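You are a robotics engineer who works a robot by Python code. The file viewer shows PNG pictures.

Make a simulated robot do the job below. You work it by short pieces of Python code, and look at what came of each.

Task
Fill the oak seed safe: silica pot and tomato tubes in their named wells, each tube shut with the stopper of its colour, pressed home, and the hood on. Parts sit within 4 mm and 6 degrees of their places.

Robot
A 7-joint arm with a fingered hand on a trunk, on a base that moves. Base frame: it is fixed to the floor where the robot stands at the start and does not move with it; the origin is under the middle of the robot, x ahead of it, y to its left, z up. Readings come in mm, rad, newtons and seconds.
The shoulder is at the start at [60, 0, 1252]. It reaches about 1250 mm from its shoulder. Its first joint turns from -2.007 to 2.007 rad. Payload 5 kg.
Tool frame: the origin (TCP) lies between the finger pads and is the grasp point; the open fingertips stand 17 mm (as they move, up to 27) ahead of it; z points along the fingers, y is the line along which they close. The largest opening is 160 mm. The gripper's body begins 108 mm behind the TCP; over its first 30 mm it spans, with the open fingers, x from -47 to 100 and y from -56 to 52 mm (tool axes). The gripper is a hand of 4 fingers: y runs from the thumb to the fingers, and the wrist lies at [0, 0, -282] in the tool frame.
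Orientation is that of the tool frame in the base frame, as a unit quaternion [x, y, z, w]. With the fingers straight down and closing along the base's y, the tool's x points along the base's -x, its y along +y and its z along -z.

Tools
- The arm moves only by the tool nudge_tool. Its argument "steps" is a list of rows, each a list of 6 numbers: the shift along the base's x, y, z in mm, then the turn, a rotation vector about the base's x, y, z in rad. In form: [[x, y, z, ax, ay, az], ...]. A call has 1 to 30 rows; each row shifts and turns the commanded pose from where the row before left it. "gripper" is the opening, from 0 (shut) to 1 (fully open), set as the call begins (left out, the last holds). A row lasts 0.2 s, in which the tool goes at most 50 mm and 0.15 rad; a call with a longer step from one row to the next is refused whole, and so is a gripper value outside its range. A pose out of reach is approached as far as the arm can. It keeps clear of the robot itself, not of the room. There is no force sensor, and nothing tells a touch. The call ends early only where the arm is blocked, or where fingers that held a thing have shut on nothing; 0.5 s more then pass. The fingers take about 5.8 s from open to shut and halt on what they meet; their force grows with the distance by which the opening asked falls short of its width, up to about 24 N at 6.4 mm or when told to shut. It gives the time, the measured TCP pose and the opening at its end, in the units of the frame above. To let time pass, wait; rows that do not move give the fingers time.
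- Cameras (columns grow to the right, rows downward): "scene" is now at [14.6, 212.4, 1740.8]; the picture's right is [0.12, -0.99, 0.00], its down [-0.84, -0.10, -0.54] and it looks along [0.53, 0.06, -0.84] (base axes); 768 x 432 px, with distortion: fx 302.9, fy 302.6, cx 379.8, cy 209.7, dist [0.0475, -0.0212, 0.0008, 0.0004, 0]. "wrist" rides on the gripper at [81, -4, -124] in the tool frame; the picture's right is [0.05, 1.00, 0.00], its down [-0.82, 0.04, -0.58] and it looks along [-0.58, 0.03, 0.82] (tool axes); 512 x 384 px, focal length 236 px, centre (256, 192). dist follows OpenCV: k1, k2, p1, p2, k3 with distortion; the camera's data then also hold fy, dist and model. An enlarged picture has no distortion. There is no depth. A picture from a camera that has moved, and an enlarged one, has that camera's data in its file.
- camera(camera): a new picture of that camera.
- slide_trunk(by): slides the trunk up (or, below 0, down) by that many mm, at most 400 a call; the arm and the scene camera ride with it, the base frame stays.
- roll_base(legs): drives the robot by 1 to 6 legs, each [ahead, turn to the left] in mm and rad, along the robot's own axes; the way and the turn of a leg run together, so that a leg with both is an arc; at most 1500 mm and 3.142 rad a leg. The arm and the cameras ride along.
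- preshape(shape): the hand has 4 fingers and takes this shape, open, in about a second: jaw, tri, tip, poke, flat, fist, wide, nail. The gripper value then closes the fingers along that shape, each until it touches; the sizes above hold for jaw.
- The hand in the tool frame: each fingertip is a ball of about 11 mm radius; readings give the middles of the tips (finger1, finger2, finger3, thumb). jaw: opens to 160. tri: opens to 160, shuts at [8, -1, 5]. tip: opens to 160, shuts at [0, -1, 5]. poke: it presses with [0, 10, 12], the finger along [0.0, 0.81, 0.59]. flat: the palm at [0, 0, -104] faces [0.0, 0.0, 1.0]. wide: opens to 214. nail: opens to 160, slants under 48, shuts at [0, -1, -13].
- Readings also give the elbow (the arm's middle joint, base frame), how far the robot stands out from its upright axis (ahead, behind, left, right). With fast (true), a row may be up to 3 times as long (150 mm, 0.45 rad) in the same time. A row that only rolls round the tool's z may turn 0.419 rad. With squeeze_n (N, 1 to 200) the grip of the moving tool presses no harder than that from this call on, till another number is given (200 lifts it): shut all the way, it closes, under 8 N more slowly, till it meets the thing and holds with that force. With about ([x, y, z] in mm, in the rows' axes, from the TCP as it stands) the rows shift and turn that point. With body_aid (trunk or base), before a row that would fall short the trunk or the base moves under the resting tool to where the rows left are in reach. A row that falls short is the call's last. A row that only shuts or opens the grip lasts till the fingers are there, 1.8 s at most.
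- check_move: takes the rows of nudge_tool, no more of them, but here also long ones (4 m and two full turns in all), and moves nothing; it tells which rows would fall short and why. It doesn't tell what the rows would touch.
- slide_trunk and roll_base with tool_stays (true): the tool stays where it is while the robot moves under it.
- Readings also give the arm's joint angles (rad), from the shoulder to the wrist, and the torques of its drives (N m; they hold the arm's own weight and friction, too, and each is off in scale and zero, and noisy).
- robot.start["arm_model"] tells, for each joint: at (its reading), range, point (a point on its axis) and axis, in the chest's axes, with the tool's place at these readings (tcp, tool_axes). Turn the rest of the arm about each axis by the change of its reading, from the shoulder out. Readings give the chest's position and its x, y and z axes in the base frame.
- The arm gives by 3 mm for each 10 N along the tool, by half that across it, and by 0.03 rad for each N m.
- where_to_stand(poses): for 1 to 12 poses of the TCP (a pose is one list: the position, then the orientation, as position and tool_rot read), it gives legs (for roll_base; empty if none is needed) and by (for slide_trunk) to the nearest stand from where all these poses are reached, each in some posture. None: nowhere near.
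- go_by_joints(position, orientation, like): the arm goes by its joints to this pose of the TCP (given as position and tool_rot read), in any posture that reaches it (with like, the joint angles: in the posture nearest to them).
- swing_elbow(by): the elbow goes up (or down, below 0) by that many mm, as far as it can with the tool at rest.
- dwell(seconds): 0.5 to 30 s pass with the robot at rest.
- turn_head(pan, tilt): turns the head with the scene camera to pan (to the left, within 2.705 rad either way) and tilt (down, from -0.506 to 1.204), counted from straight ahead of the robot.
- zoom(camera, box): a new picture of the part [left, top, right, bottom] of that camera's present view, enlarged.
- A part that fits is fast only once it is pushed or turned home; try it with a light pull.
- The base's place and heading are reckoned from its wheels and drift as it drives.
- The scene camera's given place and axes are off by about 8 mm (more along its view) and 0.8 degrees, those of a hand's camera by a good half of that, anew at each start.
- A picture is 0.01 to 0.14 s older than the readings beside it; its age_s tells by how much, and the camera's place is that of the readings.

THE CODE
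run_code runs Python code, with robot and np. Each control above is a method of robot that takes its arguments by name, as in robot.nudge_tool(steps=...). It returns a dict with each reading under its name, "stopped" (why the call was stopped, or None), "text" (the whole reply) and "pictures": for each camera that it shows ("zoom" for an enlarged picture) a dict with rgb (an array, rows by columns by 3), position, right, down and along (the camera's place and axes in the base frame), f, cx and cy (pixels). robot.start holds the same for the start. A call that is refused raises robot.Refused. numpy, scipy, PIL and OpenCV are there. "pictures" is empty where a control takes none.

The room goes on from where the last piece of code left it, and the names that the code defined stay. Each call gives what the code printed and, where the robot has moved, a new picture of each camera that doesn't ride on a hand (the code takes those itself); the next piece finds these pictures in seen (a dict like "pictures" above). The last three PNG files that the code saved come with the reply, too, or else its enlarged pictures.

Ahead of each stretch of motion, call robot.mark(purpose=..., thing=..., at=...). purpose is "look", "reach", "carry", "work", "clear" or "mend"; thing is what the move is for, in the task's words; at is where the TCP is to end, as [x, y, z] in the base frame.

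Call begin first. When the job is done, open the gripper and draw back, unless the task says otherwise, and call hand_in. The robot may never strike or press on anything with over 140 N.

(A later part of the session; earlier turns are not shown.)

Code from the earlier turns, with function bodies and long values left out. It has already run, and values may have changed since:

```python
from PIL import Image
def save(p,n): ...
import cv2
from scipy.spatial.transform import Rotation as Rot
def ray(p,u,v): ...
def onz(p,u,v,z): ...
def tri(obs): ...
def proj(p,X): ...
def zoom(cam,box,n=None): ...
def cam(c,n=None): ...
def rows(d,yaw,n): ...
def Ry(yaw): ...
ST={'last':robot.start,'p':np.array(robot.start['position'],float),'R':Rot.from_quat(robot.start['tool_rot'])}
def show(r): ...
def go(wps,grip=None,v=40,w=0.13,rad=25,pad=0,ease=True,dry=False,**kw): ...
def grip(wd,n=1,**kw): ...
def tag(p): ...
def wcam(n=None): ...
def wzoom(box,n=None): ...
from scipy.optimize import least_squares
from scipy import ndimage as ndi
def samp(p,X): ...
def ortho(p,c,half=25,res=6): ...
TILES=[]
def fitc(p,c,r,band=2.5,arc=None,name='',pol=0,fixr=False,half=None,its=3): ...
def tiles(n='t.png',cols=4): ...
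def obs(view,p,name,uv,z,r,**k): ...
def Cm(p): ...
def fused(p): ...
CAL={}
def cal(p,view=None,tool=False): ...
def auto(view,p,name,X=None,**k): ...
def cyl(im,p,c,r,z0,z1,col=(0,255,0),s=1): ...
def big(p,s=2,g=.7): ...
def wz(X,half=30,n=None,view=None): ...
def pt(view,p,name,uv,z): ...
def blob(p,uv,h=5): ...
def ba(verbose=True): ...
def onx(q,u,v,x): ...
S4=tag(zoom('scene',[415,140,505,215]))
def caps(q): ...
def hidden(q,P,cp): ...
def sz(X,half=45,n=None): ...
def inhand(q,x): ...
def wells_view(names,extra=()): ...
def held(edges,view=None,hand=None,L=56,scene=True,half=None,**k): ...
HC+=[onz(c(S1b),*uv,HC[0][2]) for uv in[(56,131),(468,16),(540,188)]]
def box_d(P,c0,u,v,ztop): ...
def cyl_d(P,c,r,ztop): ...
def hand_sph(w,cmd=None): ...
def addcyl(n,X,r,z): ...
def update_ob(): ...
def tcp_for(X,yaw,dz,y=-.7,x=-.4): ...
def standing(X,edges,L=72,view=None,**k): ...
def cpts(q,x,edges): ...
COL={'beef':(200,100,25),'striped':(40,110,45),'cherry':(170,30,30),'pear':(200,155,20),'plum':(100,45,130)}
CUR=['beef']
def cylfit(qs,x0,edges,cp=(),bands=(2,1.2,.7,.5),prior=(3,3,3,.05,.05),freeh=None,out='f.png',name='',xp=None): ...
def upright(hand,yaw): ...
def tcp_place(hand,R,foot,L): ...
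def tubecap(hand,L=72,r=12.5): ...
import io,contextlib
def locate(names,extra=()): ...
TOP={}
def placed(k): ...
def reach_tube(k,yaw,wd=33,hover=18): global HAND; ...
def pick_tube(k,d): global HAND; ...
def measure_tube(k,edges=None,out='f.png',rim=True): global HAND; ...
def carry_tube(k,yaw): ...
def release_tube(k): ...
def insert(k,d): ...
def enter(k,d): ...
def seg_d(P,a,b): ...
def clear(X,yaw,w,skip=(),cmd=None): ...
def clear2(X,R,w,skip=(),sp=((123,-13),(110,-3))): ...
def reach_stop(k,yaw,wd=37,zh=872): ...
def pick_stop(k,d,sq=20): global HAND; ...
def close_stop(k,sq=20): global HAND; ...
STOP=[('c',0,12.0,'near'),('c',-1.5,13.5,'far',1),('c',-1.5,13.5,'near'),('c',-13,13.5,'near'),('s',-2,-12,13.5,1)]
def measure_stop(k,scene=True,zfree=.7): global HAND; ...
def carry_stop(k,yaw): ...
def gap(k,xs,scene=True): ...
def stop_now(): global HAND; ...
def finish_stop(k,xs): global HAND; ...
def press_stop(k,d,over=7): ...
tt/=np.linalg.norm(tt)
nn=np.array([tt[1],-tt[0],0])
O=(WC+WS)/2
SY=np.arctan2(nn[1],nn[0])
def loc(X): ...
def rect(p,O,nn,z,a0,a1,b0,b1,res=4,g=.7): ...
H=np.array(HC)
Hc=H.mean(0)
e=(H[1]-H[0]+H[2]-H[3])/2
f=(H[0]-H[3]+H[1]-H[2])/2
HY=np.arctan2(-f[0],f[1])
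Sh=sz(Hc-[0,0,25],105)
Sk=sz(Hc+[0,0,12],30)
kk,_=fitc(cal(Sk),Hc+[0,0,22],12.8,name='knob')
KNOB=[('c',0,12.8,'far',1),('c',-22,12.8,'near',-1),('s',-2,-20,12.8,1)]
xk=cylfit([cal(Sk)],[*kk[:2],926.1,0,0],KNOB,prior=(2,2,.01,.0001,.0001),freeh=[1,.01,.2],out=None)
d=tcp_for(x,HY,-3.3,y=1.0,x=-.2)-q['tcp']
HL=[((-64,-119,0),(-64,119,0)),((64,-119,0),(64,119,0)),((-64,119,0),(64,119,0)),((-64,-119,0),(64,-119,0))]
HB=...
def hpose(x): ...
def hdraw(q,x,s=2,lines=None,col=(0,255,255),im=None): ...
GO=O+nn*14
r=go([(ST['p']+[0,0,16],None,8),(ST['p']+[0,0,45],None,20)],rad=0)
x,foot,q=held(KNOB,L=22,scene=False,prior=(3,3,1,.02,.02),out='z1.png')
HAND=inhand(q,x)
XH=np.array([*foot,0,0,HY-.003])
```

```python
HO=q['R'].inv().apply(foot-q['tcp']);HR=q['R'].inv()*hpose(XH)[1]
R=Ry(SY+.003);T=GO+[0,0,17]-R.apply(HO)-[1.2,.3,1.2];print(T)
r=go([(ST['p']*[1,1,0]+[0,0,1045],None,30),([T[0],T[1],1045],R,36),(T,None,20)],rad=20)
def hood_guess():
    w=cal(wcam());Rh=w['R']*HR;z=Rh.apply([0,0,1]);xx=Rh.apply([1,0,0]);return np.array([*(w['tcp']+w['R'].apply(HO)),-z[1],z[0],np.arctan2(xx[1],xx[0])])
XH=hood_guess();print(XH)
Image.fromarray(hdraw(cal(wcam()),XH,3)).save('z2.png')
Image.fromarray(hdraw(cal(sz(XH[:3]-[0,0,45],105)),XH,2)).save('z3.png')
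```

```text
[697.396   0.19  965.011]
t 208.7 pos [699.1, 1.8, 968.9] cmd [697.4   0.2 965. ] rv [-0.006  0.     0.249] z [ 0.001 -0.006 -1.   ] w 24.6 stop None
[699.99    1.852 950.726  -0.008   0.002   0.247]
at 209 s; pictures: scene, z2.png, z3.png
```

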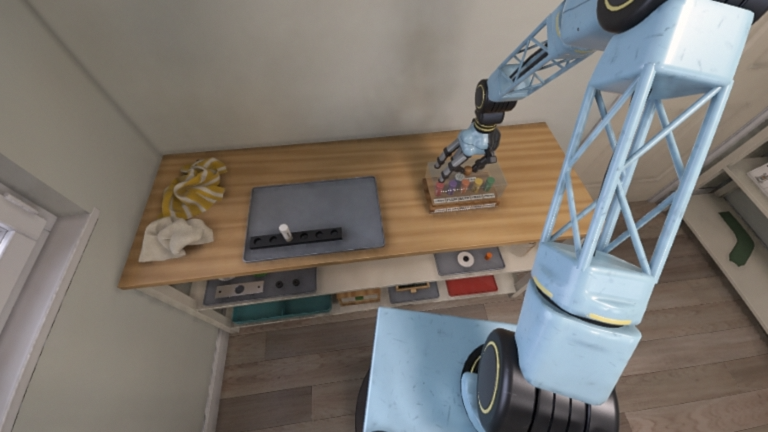

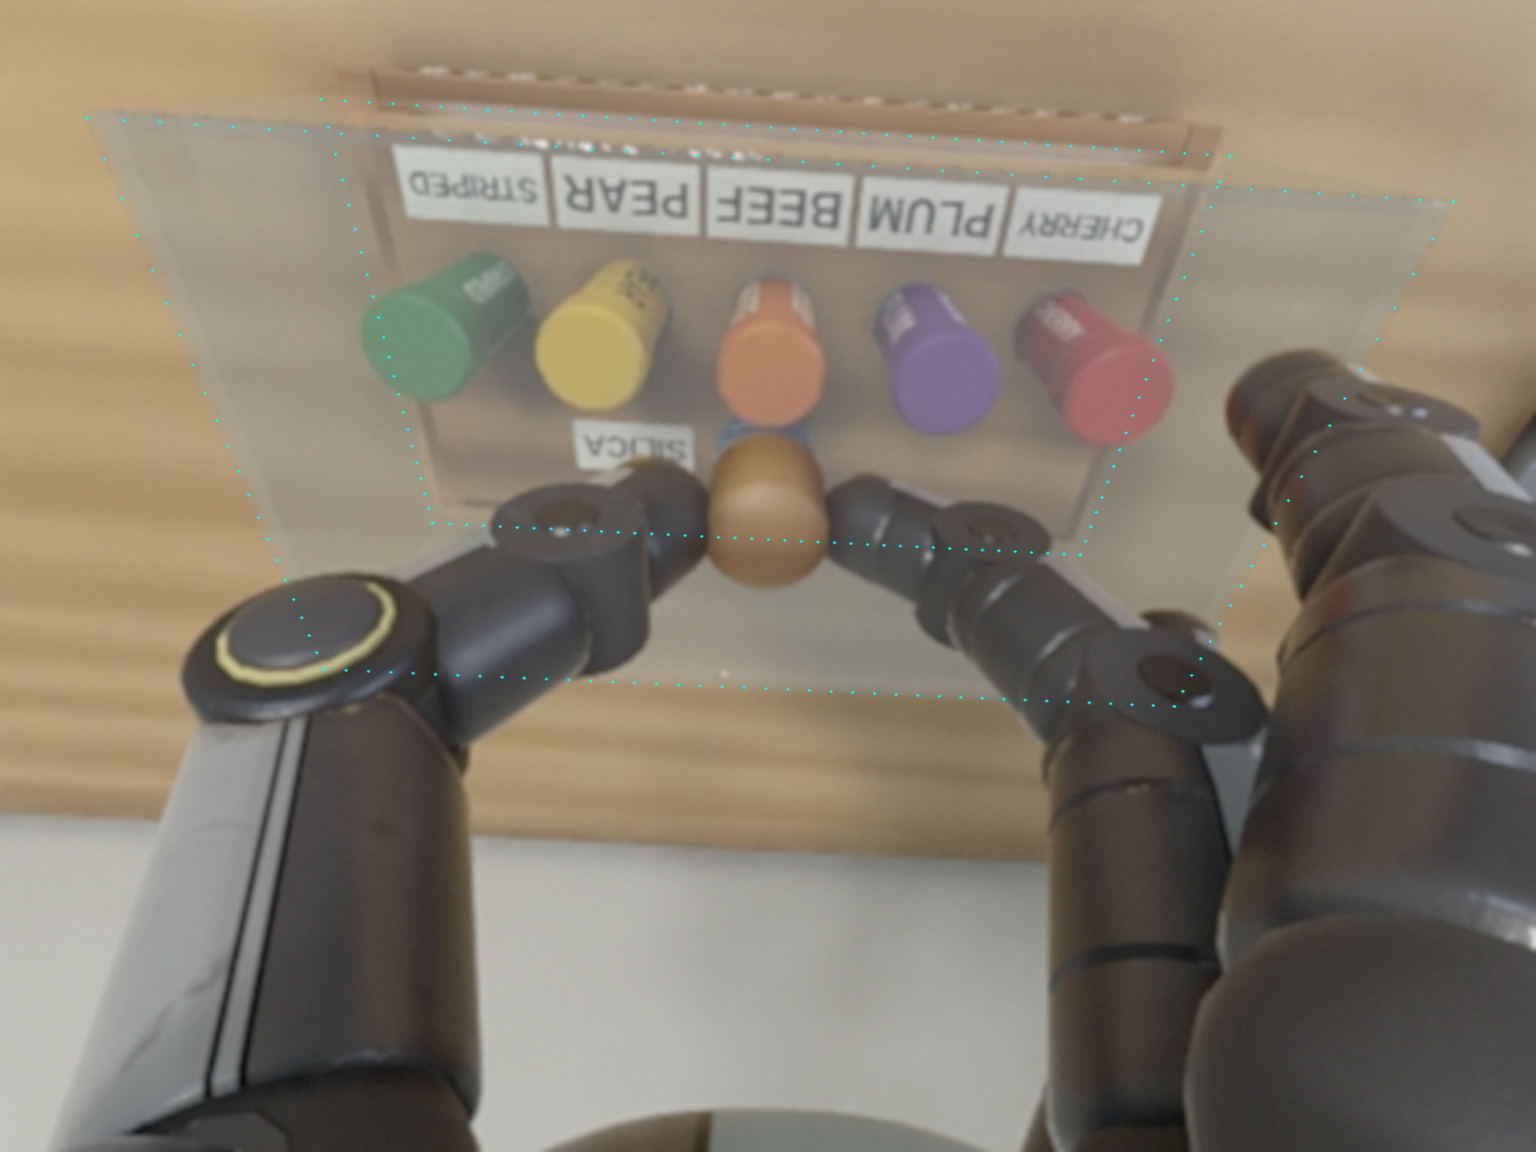

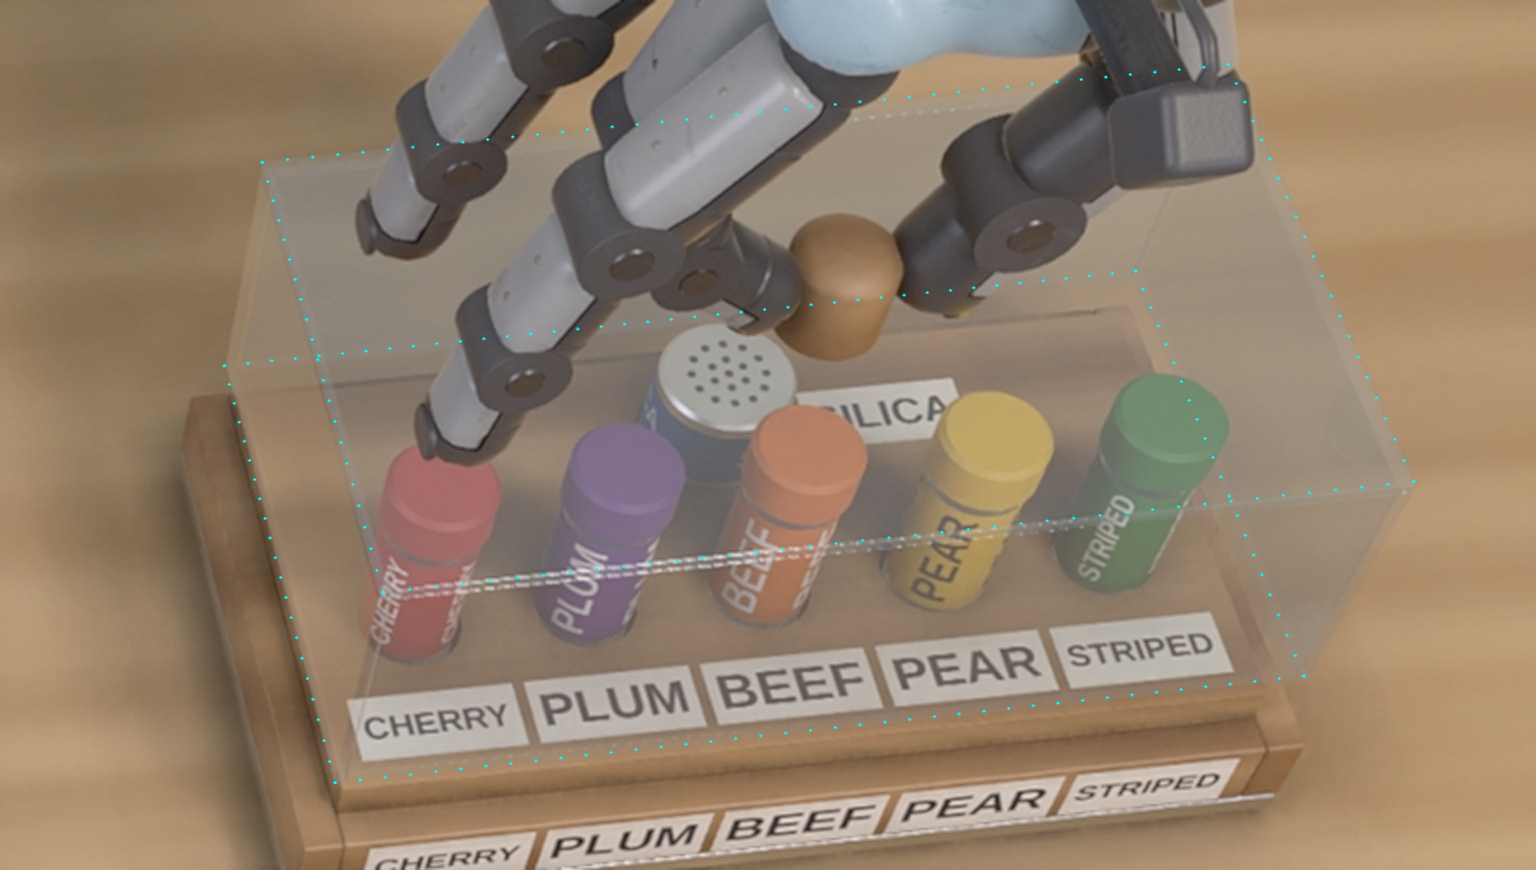

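```python
def edge_obs(q,A,B,inside,band=2.0,wts=(-1,0,1.3)):
    P=np.linspace(A,B,60);uv=proj(q,P);t=uv[-1]-uv[0];t/=np.linalg.norm(t);n=np.array([t[1],-t[0]]);m=(A+B)/2;um=proj(q,m)[0]
    if (proj(q,m+inside*.5)[0]-um)@n<0:n=-n
    sc=q['f']/((m-q['position'])@q['along']);ds=np.linspace(-band-1,band+1,161);S=uv[:,None]+n*(ds*sc)[None,:,None]
    H,W=q['rgb'].shape[:2];ok=(S[...,0].min(1)>1)&(S[...,0].max(1)<W-1)&(S[...,1].min(1)>1)&(S[...,1].max(1)<H-1)
    if ok.mean()<.5:return None
    im=np.asarray(q['rgb'],np.float32)@np.array(wts,np.float32);V=ndi.map_coordinates(im,[S[ok,:,1]-.5,S[ok,:,0]-.5],order=1)
    G=np.median(ndi.gaussian_filter1d(ndi.uniform_filter1d(V,5,axis=0),max(4,.8/sc/(ds[1]-ds[0])),axis=1,order=1),0)*(np.abs(ds)<=band)
    pk=np.where((G>=np.roll(G,1))&(G>=np.roll(G,-1))&(G>.55*G.max()))[0];k=pk[0]
    return um+n*ds[k]*sc,n,sc,ds[k]
def SP(n,t,z=0): return O+nn*n+tt*t+[0,0,z]
LAB=[]
for c0 in(-88,-44,0,44,88):
    LAB+=[(SP(-20.5,c0-17),SP(-20.5,c0+17),-nn),(SP(-39.2,c0-17),SP(-39.2,c0+17),nn)]
LAB+=[(SP(-22,108.7),SP(-38,108.7),-tt),(SP(-22,-108.7),SP(-38,-108.7),tt),(SP(40,-28),SP(40,-64),nn)]
LAB2=[]
for A,B,i in LAB:
    q=cal(S4);tg,n,sc,dd=edge_obs(q,A,B,i,1.0,(0,0,1));m=(A+B)/2;k=(proj(q,m+i)[0]-proj(q,m)[0])@n/sc;LAB2.append((A+i*dd/k,B+i*dd/k,i))
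print([round(float((a[0]-b[0])@a[2]),2) for a,b in zip(LAB2,LAB)])
def hood_fit(x0,verbose=False):
    w=cal(wcam());cp=caps(w);E=[];L=[]
    def zm(camn,m): return cal(wz(m,22)) if camn=='w' else cal(sz(m,40))
    for camn in'ws':
        for A,B,i in LAB2:
            if camn=='w' and i@nn>.5 and (A-O)@nn<0: continue
            if camn=='s' and ((A-O)@nn>0 or i@nn>.5): continue
            q=zm(camn,(A+B)/2);o=edge_obs(q,A,B,i,1.8,(0,0,1))
            if o:L.append((camn,q,(A+B)/2,o))
    t,R=hpose(x0);segs=[]
    for y in(-100,-60,-20,20,60,100):
        segs+=[(c_,(-64,y-15,-1),(-64,y+15,-1),(1,0,1)) for c_ in'ws']
        segs+=[(c_,(64,y-12,0),(64,y+12,0),(-1,0,-1)) for c_ in'ws']
    for xx in(-48,-20,8,36):
        segs+=[('w',(xx-12,119,0),(xx+12,119,0),(0,-1,0)),('w',(xx-12,-119,0),(xx+12,-119,0),(0,1,0)),('s',(xx-12,-119,0),(xx+12,-119,0),(0,1,0)),('s',(xx-12,119,-1),(xx+12,119,-1),(0,-1,0))]
    segs+=[('s',(64,119,-.15),(64,119,-.85),(-1,-1,0)),('s',(-64,-119,-.15),(-64,-119,-.85),(1,1,0)),('s',(64,100,0),(64,117,0),(-1,0,-1))]
    for camn,a,b,i in segs:
        A,B=t+R.apply(np.array([a,b])*[1,1,76.6]);p0=w if camn=='w' else cal(seen['scene'])
        if hidden(p0,np.linspace(A,B,6),[(u,v_,r_+4) for u,v_,r_ in cp]+([(w['tcp']+w['R'].apply([0,0,-135]),w['tcp']+w['R'].apply([0,0,-160]),58),(w['position']+[0,0,5],w['position']+[20,0,20],25)] if camn=='s' else [])).any():continue
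        q=zm(camn,(A+B)/2);o=edge_obs(q,A,B,R.apply(i),2.2)
        if o:E.append((camn,q,(np.array(a)+b)/2,o))
    def err(camn,q,X,o,x):
        if camn=='w': X=w['tcp']+Rot.from_rotvec(x[9:12]).inv().apply(X-w['tcp']-x[6:9])
        else: X=X-np.r_[x[14:16],0]
        return (proj(q,X)[0]-o[0])@o[1]/o[2]
    def res(x):
        t,R=hpose(x)
        return np.r_[[(err(c_,q,t+R.apply(m*[1,1,76.6+x[12]]),o,x)+x[13])/.2 for c_,q,m,o in E],[err(c_,q,m,o,x)/.15 for c_,q,m,o in L],x[6:9]/.7,x[9:12]/.0015,x[12]/.8,x[13]/.3,x[14:16]/.4,(x[:6]-x0)/[5,5,1.5,.02,.02,.05]]
    s=least_squares(res,np.r_[x0,np.zeros(10)],loss='soft_l1',x_scale=np.r_[1,1,1,.01,.01,.01,1,1,1,.01,.01,.01,1,1,1,1]);s=least_squares(res,s.x,loss='cauchy',f_scale=1.5,x_scale=np.r_[1,1,1,.01,.01,.01,1,1,1,.01,.01,.01,1,1,1,1]);x=s.x
    if verbose:
        for e,f in zip(E,s.fun):print(e[0],e[2],round(e[3][3],2),round(f*.2,2),end=' | ')
        print('\nlabels',(s.fun[len(E):len(E)+len(L)]*.15).round(2))
    t,R=hpose(x);C=t+R.apply([[sx*61,sy*116,-76.6-x[12]] for sx in(-1,1) for sy in(1,-1)])
    print('hood',x[:3].round(2),'tilt',x[3:5].round(4),'dyaw',round(x[5]-SY,4),'extra',x[6:].round(3))
    print('corners (n,t,height over step) NL NR FL FR',[((c_-GO)@nn-sx*61).round(2).item() for c_,sx in zip(C,(-1,-1,1,1))],[((c_-GO)@tt-sy*116).round(2).item() for c_,sy in zip(C,(1,-1,1,-1))],(C[:,2]-O[2]).round(1))
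    return x,C
xh,C=hood_fit(XH,True)
```

```text
[0.33, 0.06, 0.36, 0.09, 0.33, 0.09, 0.33, 0.12, 0.33, 0.12, 0.15, 0.0, 0.03]
w [ -64. -100.   -1.] -1.28 -0.14 | s [ -64. -100.   -1.] -0.52 0.0 | w [-64. -60.  -1.] -1.28 0.11 | s [-64. -60.  -1.] -0.44 0.0 | w [-64. -20.  -1.] -0.96 0.03 | s [-64. -20.  -1.] -0.36 0.01 | w [-64.  20.  -1.] -0.68 -0.0 | s [-64.  20.  -1.] -0.28 0.01 | w [64. 20.  0.] -0.28 0.0 | w [-64.  60.  -1.] -0.44 -0.0 | s [-64.  60.  -1.] -0.16 -0.03 | w [-64. 100.  -1.] -0.16 -0.04 | s [-64. 100.  -1.] -0.08 -0.02 | w [ -48. -119.    0.] -0.32 0.03 | s [ -48. -119.    0.] -0.52 -0.02 | s [-48. 119.  -1.] 0.0 -0.03 | w [ -20. -119.    0.] -0.44 0.01 | s [ -20. -119.    0.] -0.64 -0.02 | s [-20. 119.  -1.] 0.08 0.01 | w [   8. -119.    0.] -0.56 0.0 | s [   8. -119.    0.] -0.76 -0.01 | s [  8. 119.  -1.] 0.2 0.01 | s [ 36. 119.  -1.] 0.32 0.02 | s [ 64.  119.   -0.5] 0.2 0.06 | s [ -64.  -119.    -0.5] -0.96 0.09 | s [ 64.  108.5   0. ] -0.2 -0.03 | 
labels [-0.06 -0.03 -0.03 -0.    0.03 -0.01 -0.05 -0.08  0.01  0.04  0.01 -0.03 -0.03 -0.1  -0.07]
hood [699.63   1.68 951.13] tilt [-0.011  0.001] dyaw -0.0014 extra [ 0.262 -0.458 -0.195 -0.    -0.     0.001 -0.199 -0.21   0.092  0.024]
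corners (n,t,height over step) NL NR FL FR [-0.07, -0.4, -0.08, -0.41] [-0.05, -0.03, -0.23, -0.21] [ 9.5 12.   9.  11.5]
at 209 s; pictures: 831_zoom.png, 832_zoom.png, 833_zoom.png
```

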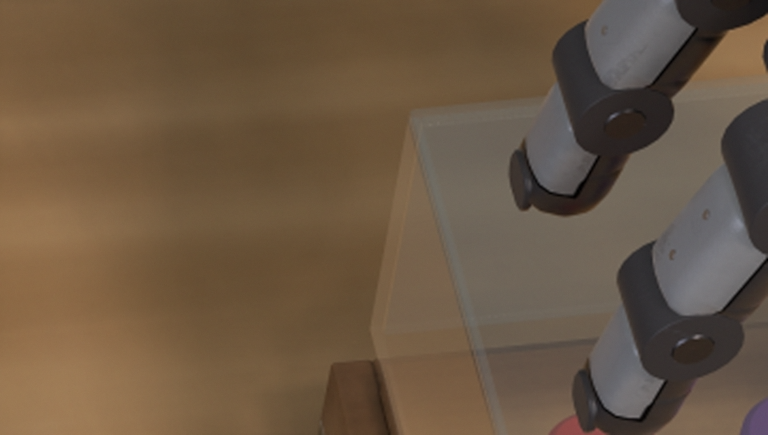

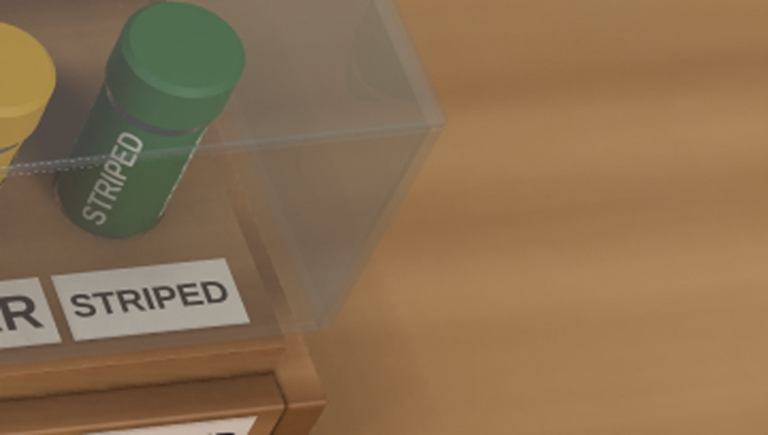

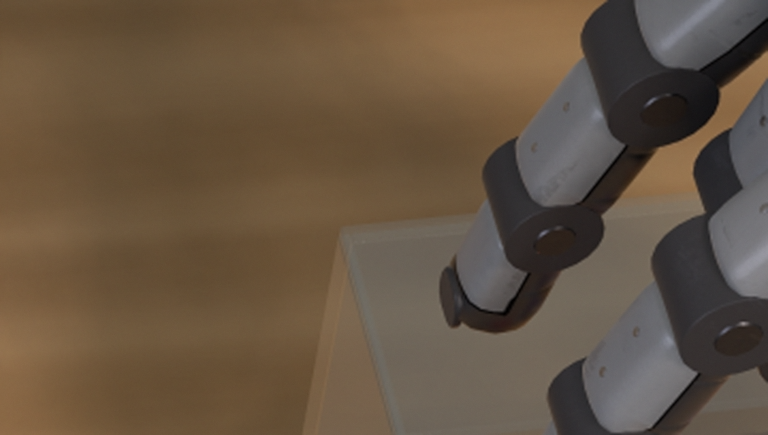

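```python
def rehand(x):
    global HO,HR
    w=cal(wcam());HO=w['R'].inv().apply(x[:3]-w['tcp']-x[6:9]);HR=w['R'].inv()*hpose(x)[1]
rehand(xh)
go([(ST['p']+[.15,.15,-7.3],None,5)])
xh,C=hood_fit(hood_guess());e=(GO-C.mean(0))*[1,1,0];print(e)
if np.abs(e).max()<1.3 and abs(xh[5]-SY)<.005:
    r=go([(ST['p']+e*.8-[0,0,.5],None,2),(ST['p']+e*.8-[0,0,C[:,2].max()-O[2]+2],None,3)],rad=0);print(r['joint torques'])
    xh,C=hood_fit(hood_guess())
Image.fromarray(hdraw(cal(sz(xh[:3]-[0,0,45],105)),xh,2)).save('z3.png')
```

```text
t 209.6 pos [698.8, 0.1, 959.6] cmd [697.5   0.3 957.7] rv [-0.006  0.002  0.249] z [-0.001 -0.006 -1.   ] w 24.6 stop None
hood [699.46   1.57 943.14] tilt [-0.011  0.001] dyaw -0.0011 extra [ 0.082  0.36   0.549  0.     0.     0.001 -0.25  -0.271  0.051 -0.004]
corners (n,t,height over step) NL NR FL FR [-0.26, -0.52, -0.26, -0.52] [-0.1, -0.08, -0.23, -0.22] [1.6 3.9 1.1 3.5]
[0.34  0.249 0.   ]
t 210.6 pos [699.1, 0.4, 953.1] cmd [697.8   0.5 951.8] rv [0.002 0.002 0.251] z [-0.002  0.002 -1.   ] w 24.6 stop None
[2.76, -41.54, 4.41, -6.74, -0.01, -0.06, 0.03]
hood [699.7    1.58 936.47] tilt [-0.003  0.005] dyaw -0.0018 extra [ 0.323  0.272  0.376  0.     0.     0.    -0.158 -0.221  0.056  0.113]
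corners (n,t,height over step) NL NR FL FR [-0.15, -0.55, -0.15, -0.55] [0.58, 0.59, 0.37, 0.37] [-4.  -3.7 -4.7 -4.4]
at 211 s; pictures: scene, z3.png
```

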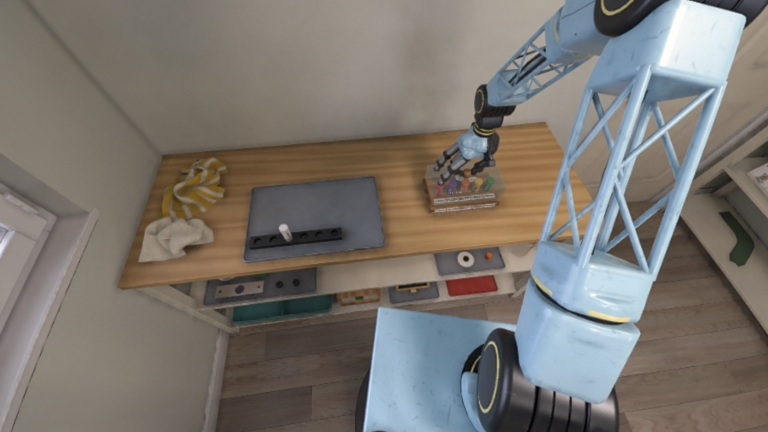

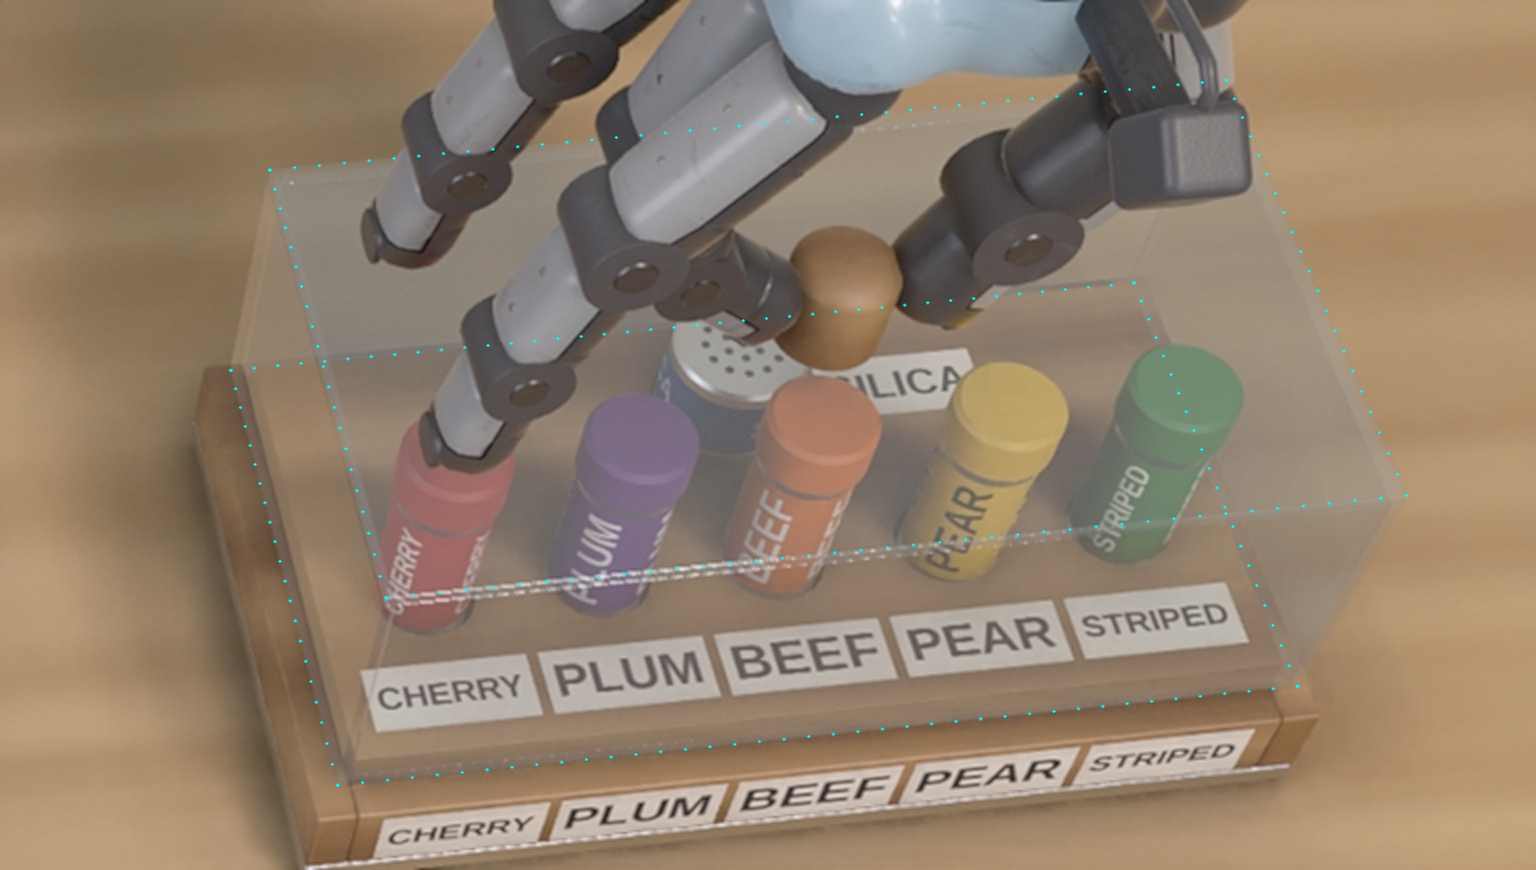

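```python
r=go([(ST['p']+[.1,-.2,-6.8],None,3)]);print(r['joint torques'])
xh,C=hood_fit(hood_guess())
if (C[:,2]-O[2]).max()<-8.5:
    robot.mark(purpose='clear',thing='hood',at=[640,-10,1080])
    grip(42)
    go([(ST['p']+[0,0,55],None,25),([640,-10,1080],None,35)],rad=25)
    p=sz(GO-[0,0,40],105);Image.fromarray(big(p,2,.8)).save('z1.png')
    Image.fromarray(hdraw(cal(p),np.r_[GO,0,0,SY],2)).save('z2.png')
    p=wz(GO-[0,0,30],115);Image.fromarray(hdraw(cal(p),np.r_[GO,0,0,SY],2.5)).save('z3.png')
```

```text
t 211.6 pos [700.8, 0.6, 947.2] cmd [697.9   0.3 945. ] rv [0.002 0.    0.251] z [-0.     0.002 -1.   ] w 24.9 stop None
[1.64, -39.53, 3.97, -5.68, 0.09, 0.09, 0.06]
hood [699.9    1.52 930.91] tilt [-0.001 -0.   ] dyaw -0.0024 extra [-0.911  0.146  0.428  0.     0.     0.001 -0.167 -0.283  0.1   -0.002]
corners (n,t,height over step) NL NR FL FR [0.58, 0.03, 0.58, 0.03] [0.56, 0.56, 0.27, 0.27] [-9.9 -9.7 -9.9 -9.7]
t 213.4 pos [700.5, -0.4, 948.2] cmd [697.9   0.3 945. ] rv [0.002 0.002 0.251] z [-0.002  0.002 -1.   ] w 41.4 stop None
[[29.3, 124.1, -13.8], [-0.5, 31.4, 5.4], [-30.1, 124.8, -14.8], [-0.2, -33.7, 3.7]]
t 215.2 pos [641.5, -9.1, 1081.5] cmd [ 640.  -10. 1080.] rv [ 0.    -0.004  0.251] z [ 0.004  0.001 -1.   ] w 41.4 stop None
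at 215 s; pictures: scene, z1.png, z2.png, z3.png
```

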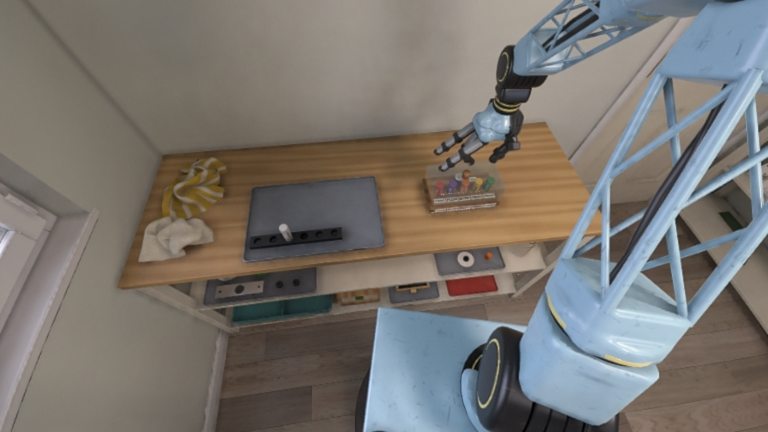

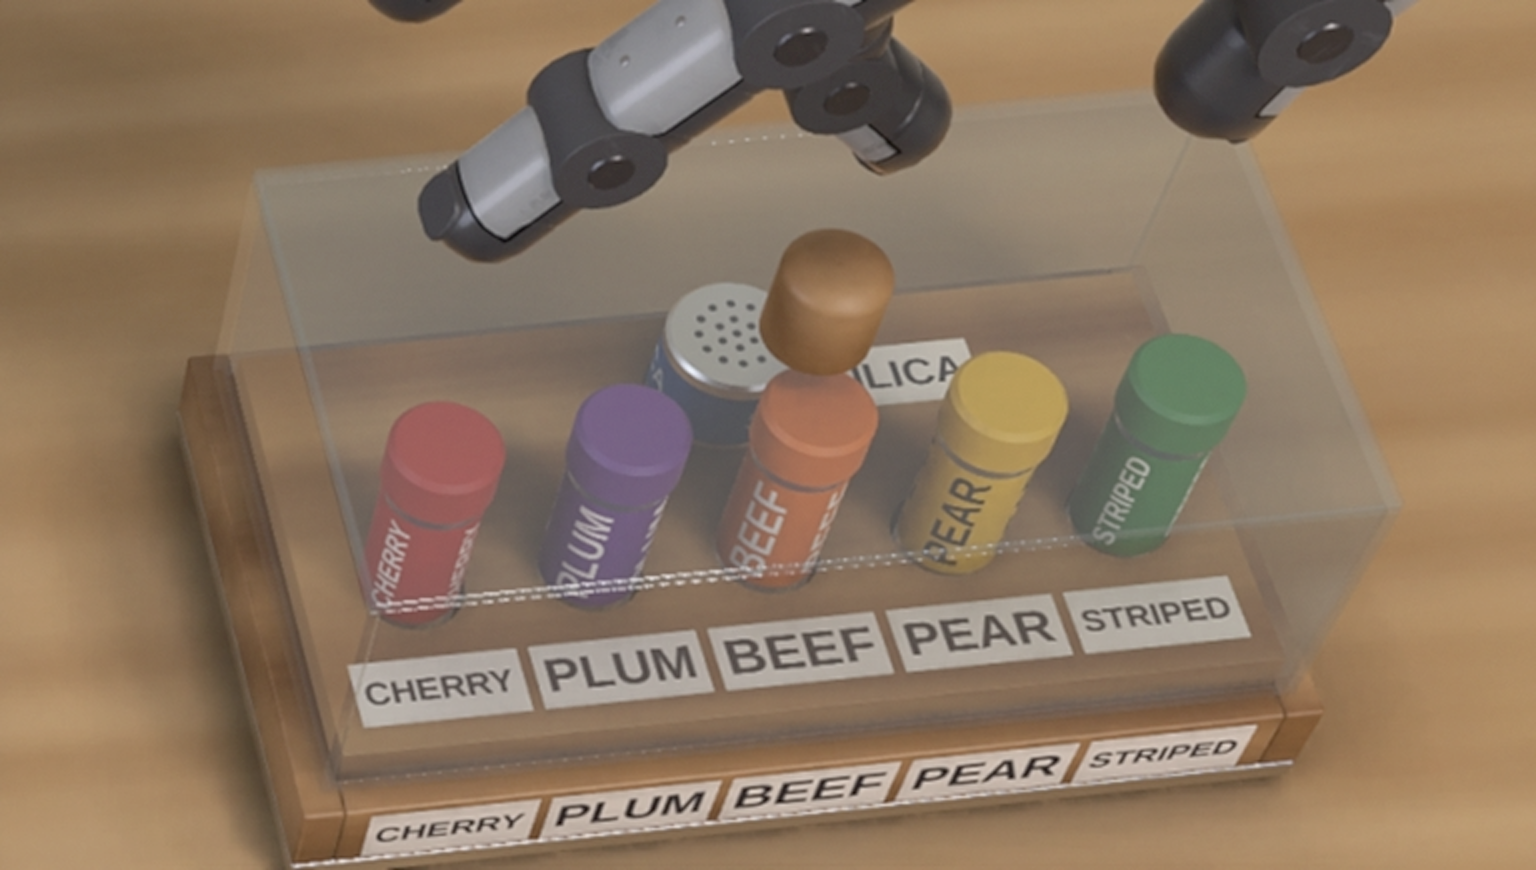

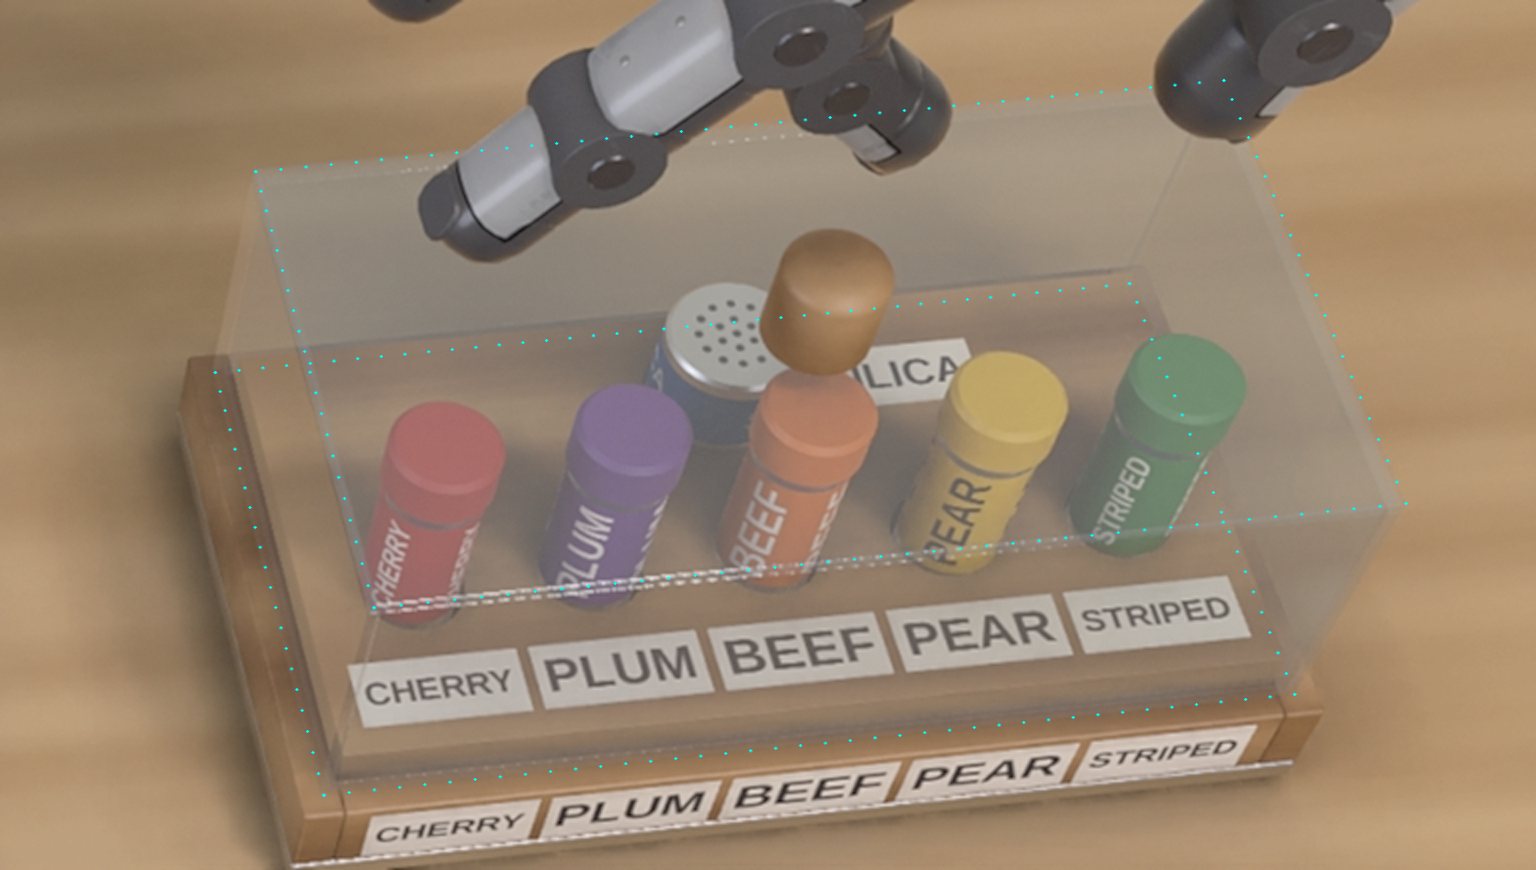

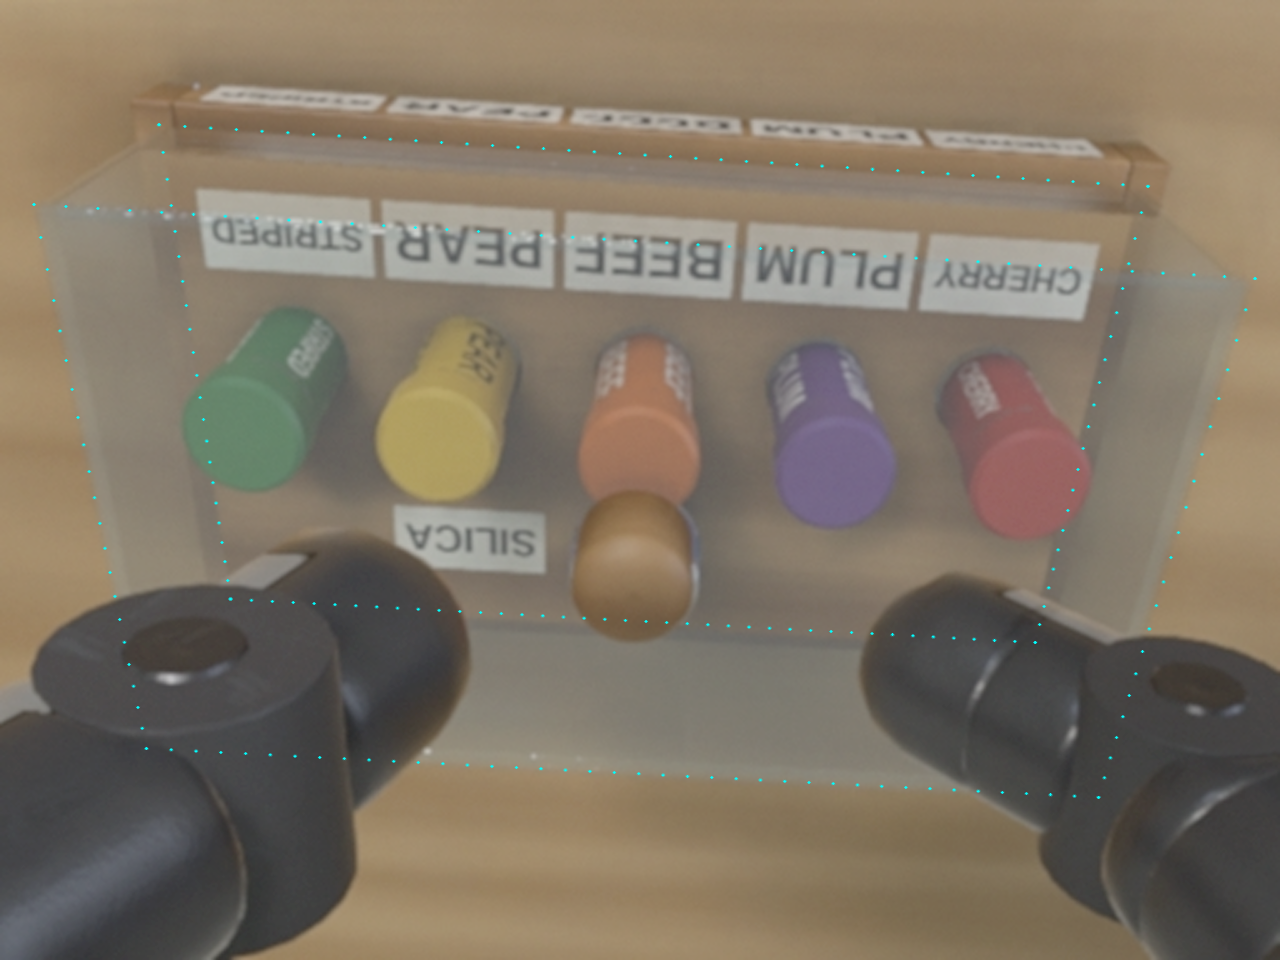

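```python
for k,T in TOP.items():
    CUR[0]=k;X=T+[0,0,13.6]
    with contextlib.redirect_stdout(io.StringIO()):
        x=cylfit([cal(wz(X-[0,0,8],24)),cal(sz(X,30))],[*X,0,0],STOP[2:],prior=(3,3,2,.02,.02),out=None)
    print(k,'stopper off well axis',(x[:2]-T[:2]).round(1),'top z',x[2].round(1),'tilt deg',np.degrees(np.linalg.norm(x[3:5])).round(1))
X=CAL['X']['pepper'];cc,_=fitc(cal(sz(X,30)),X[:3],X[3],name='pepper');print('pepper moved',(cc-X[:3]).round(1));TILES.clear()
xh,C=hood_fit(np.r_[GO,0,0,SY])
p=zoom('scene',[110,100,620,330],'z1.png')
```

```text
beef stopper off well axis [ 1.9 -0.1] top z 918.6 tilt deg 1.0
striped stopper off well axis [ 0.7 -0.8] top z 918.5 tilt deg 1.3
plum stopper off well axis [1.5 0.2] top z 918.6 tilt deg 1.2
pear stopper off well axis [ 0.7 -1.6] top z 918.7 tilt deg 1.1
cherry stopper off well axis [1.6 0.7] top z 918.7 tilt deg 0.1
pepper [438.33 566.96 914.8 ] r 13.52 inl 0.98
pepper moved [ 0.  -0.1  0. ]
hood [700.22   1.45 930.61] tilt [-0.001  0.002] dyaw -0.0024 extra [-0.84   0.458  0.884  0.     0.001  0.    -0.181 -0.311 -0.025 -0.111]
corners (n,t,height over step) NL NR FL FR [0.69, 0.13, 0.69, 0.13] [0.4, 0.41, 0.11, 0.11] [-10.   -9.8 -10.3 -10.1]
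at 215 s; pictures: z1.png
```

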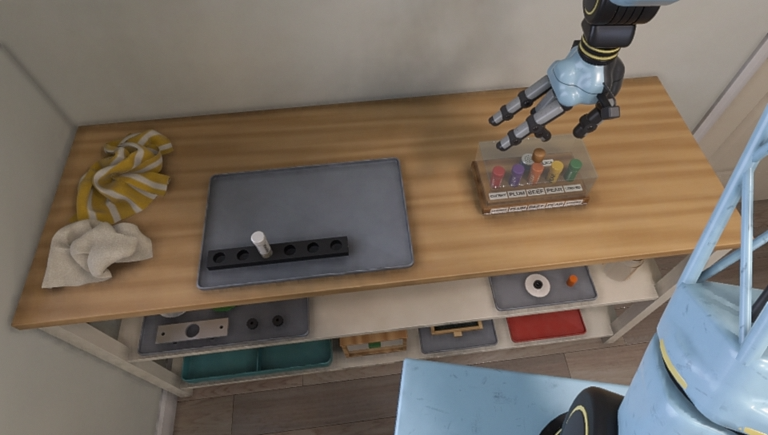

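Request:
hand_in()

```text
Handed in.
```

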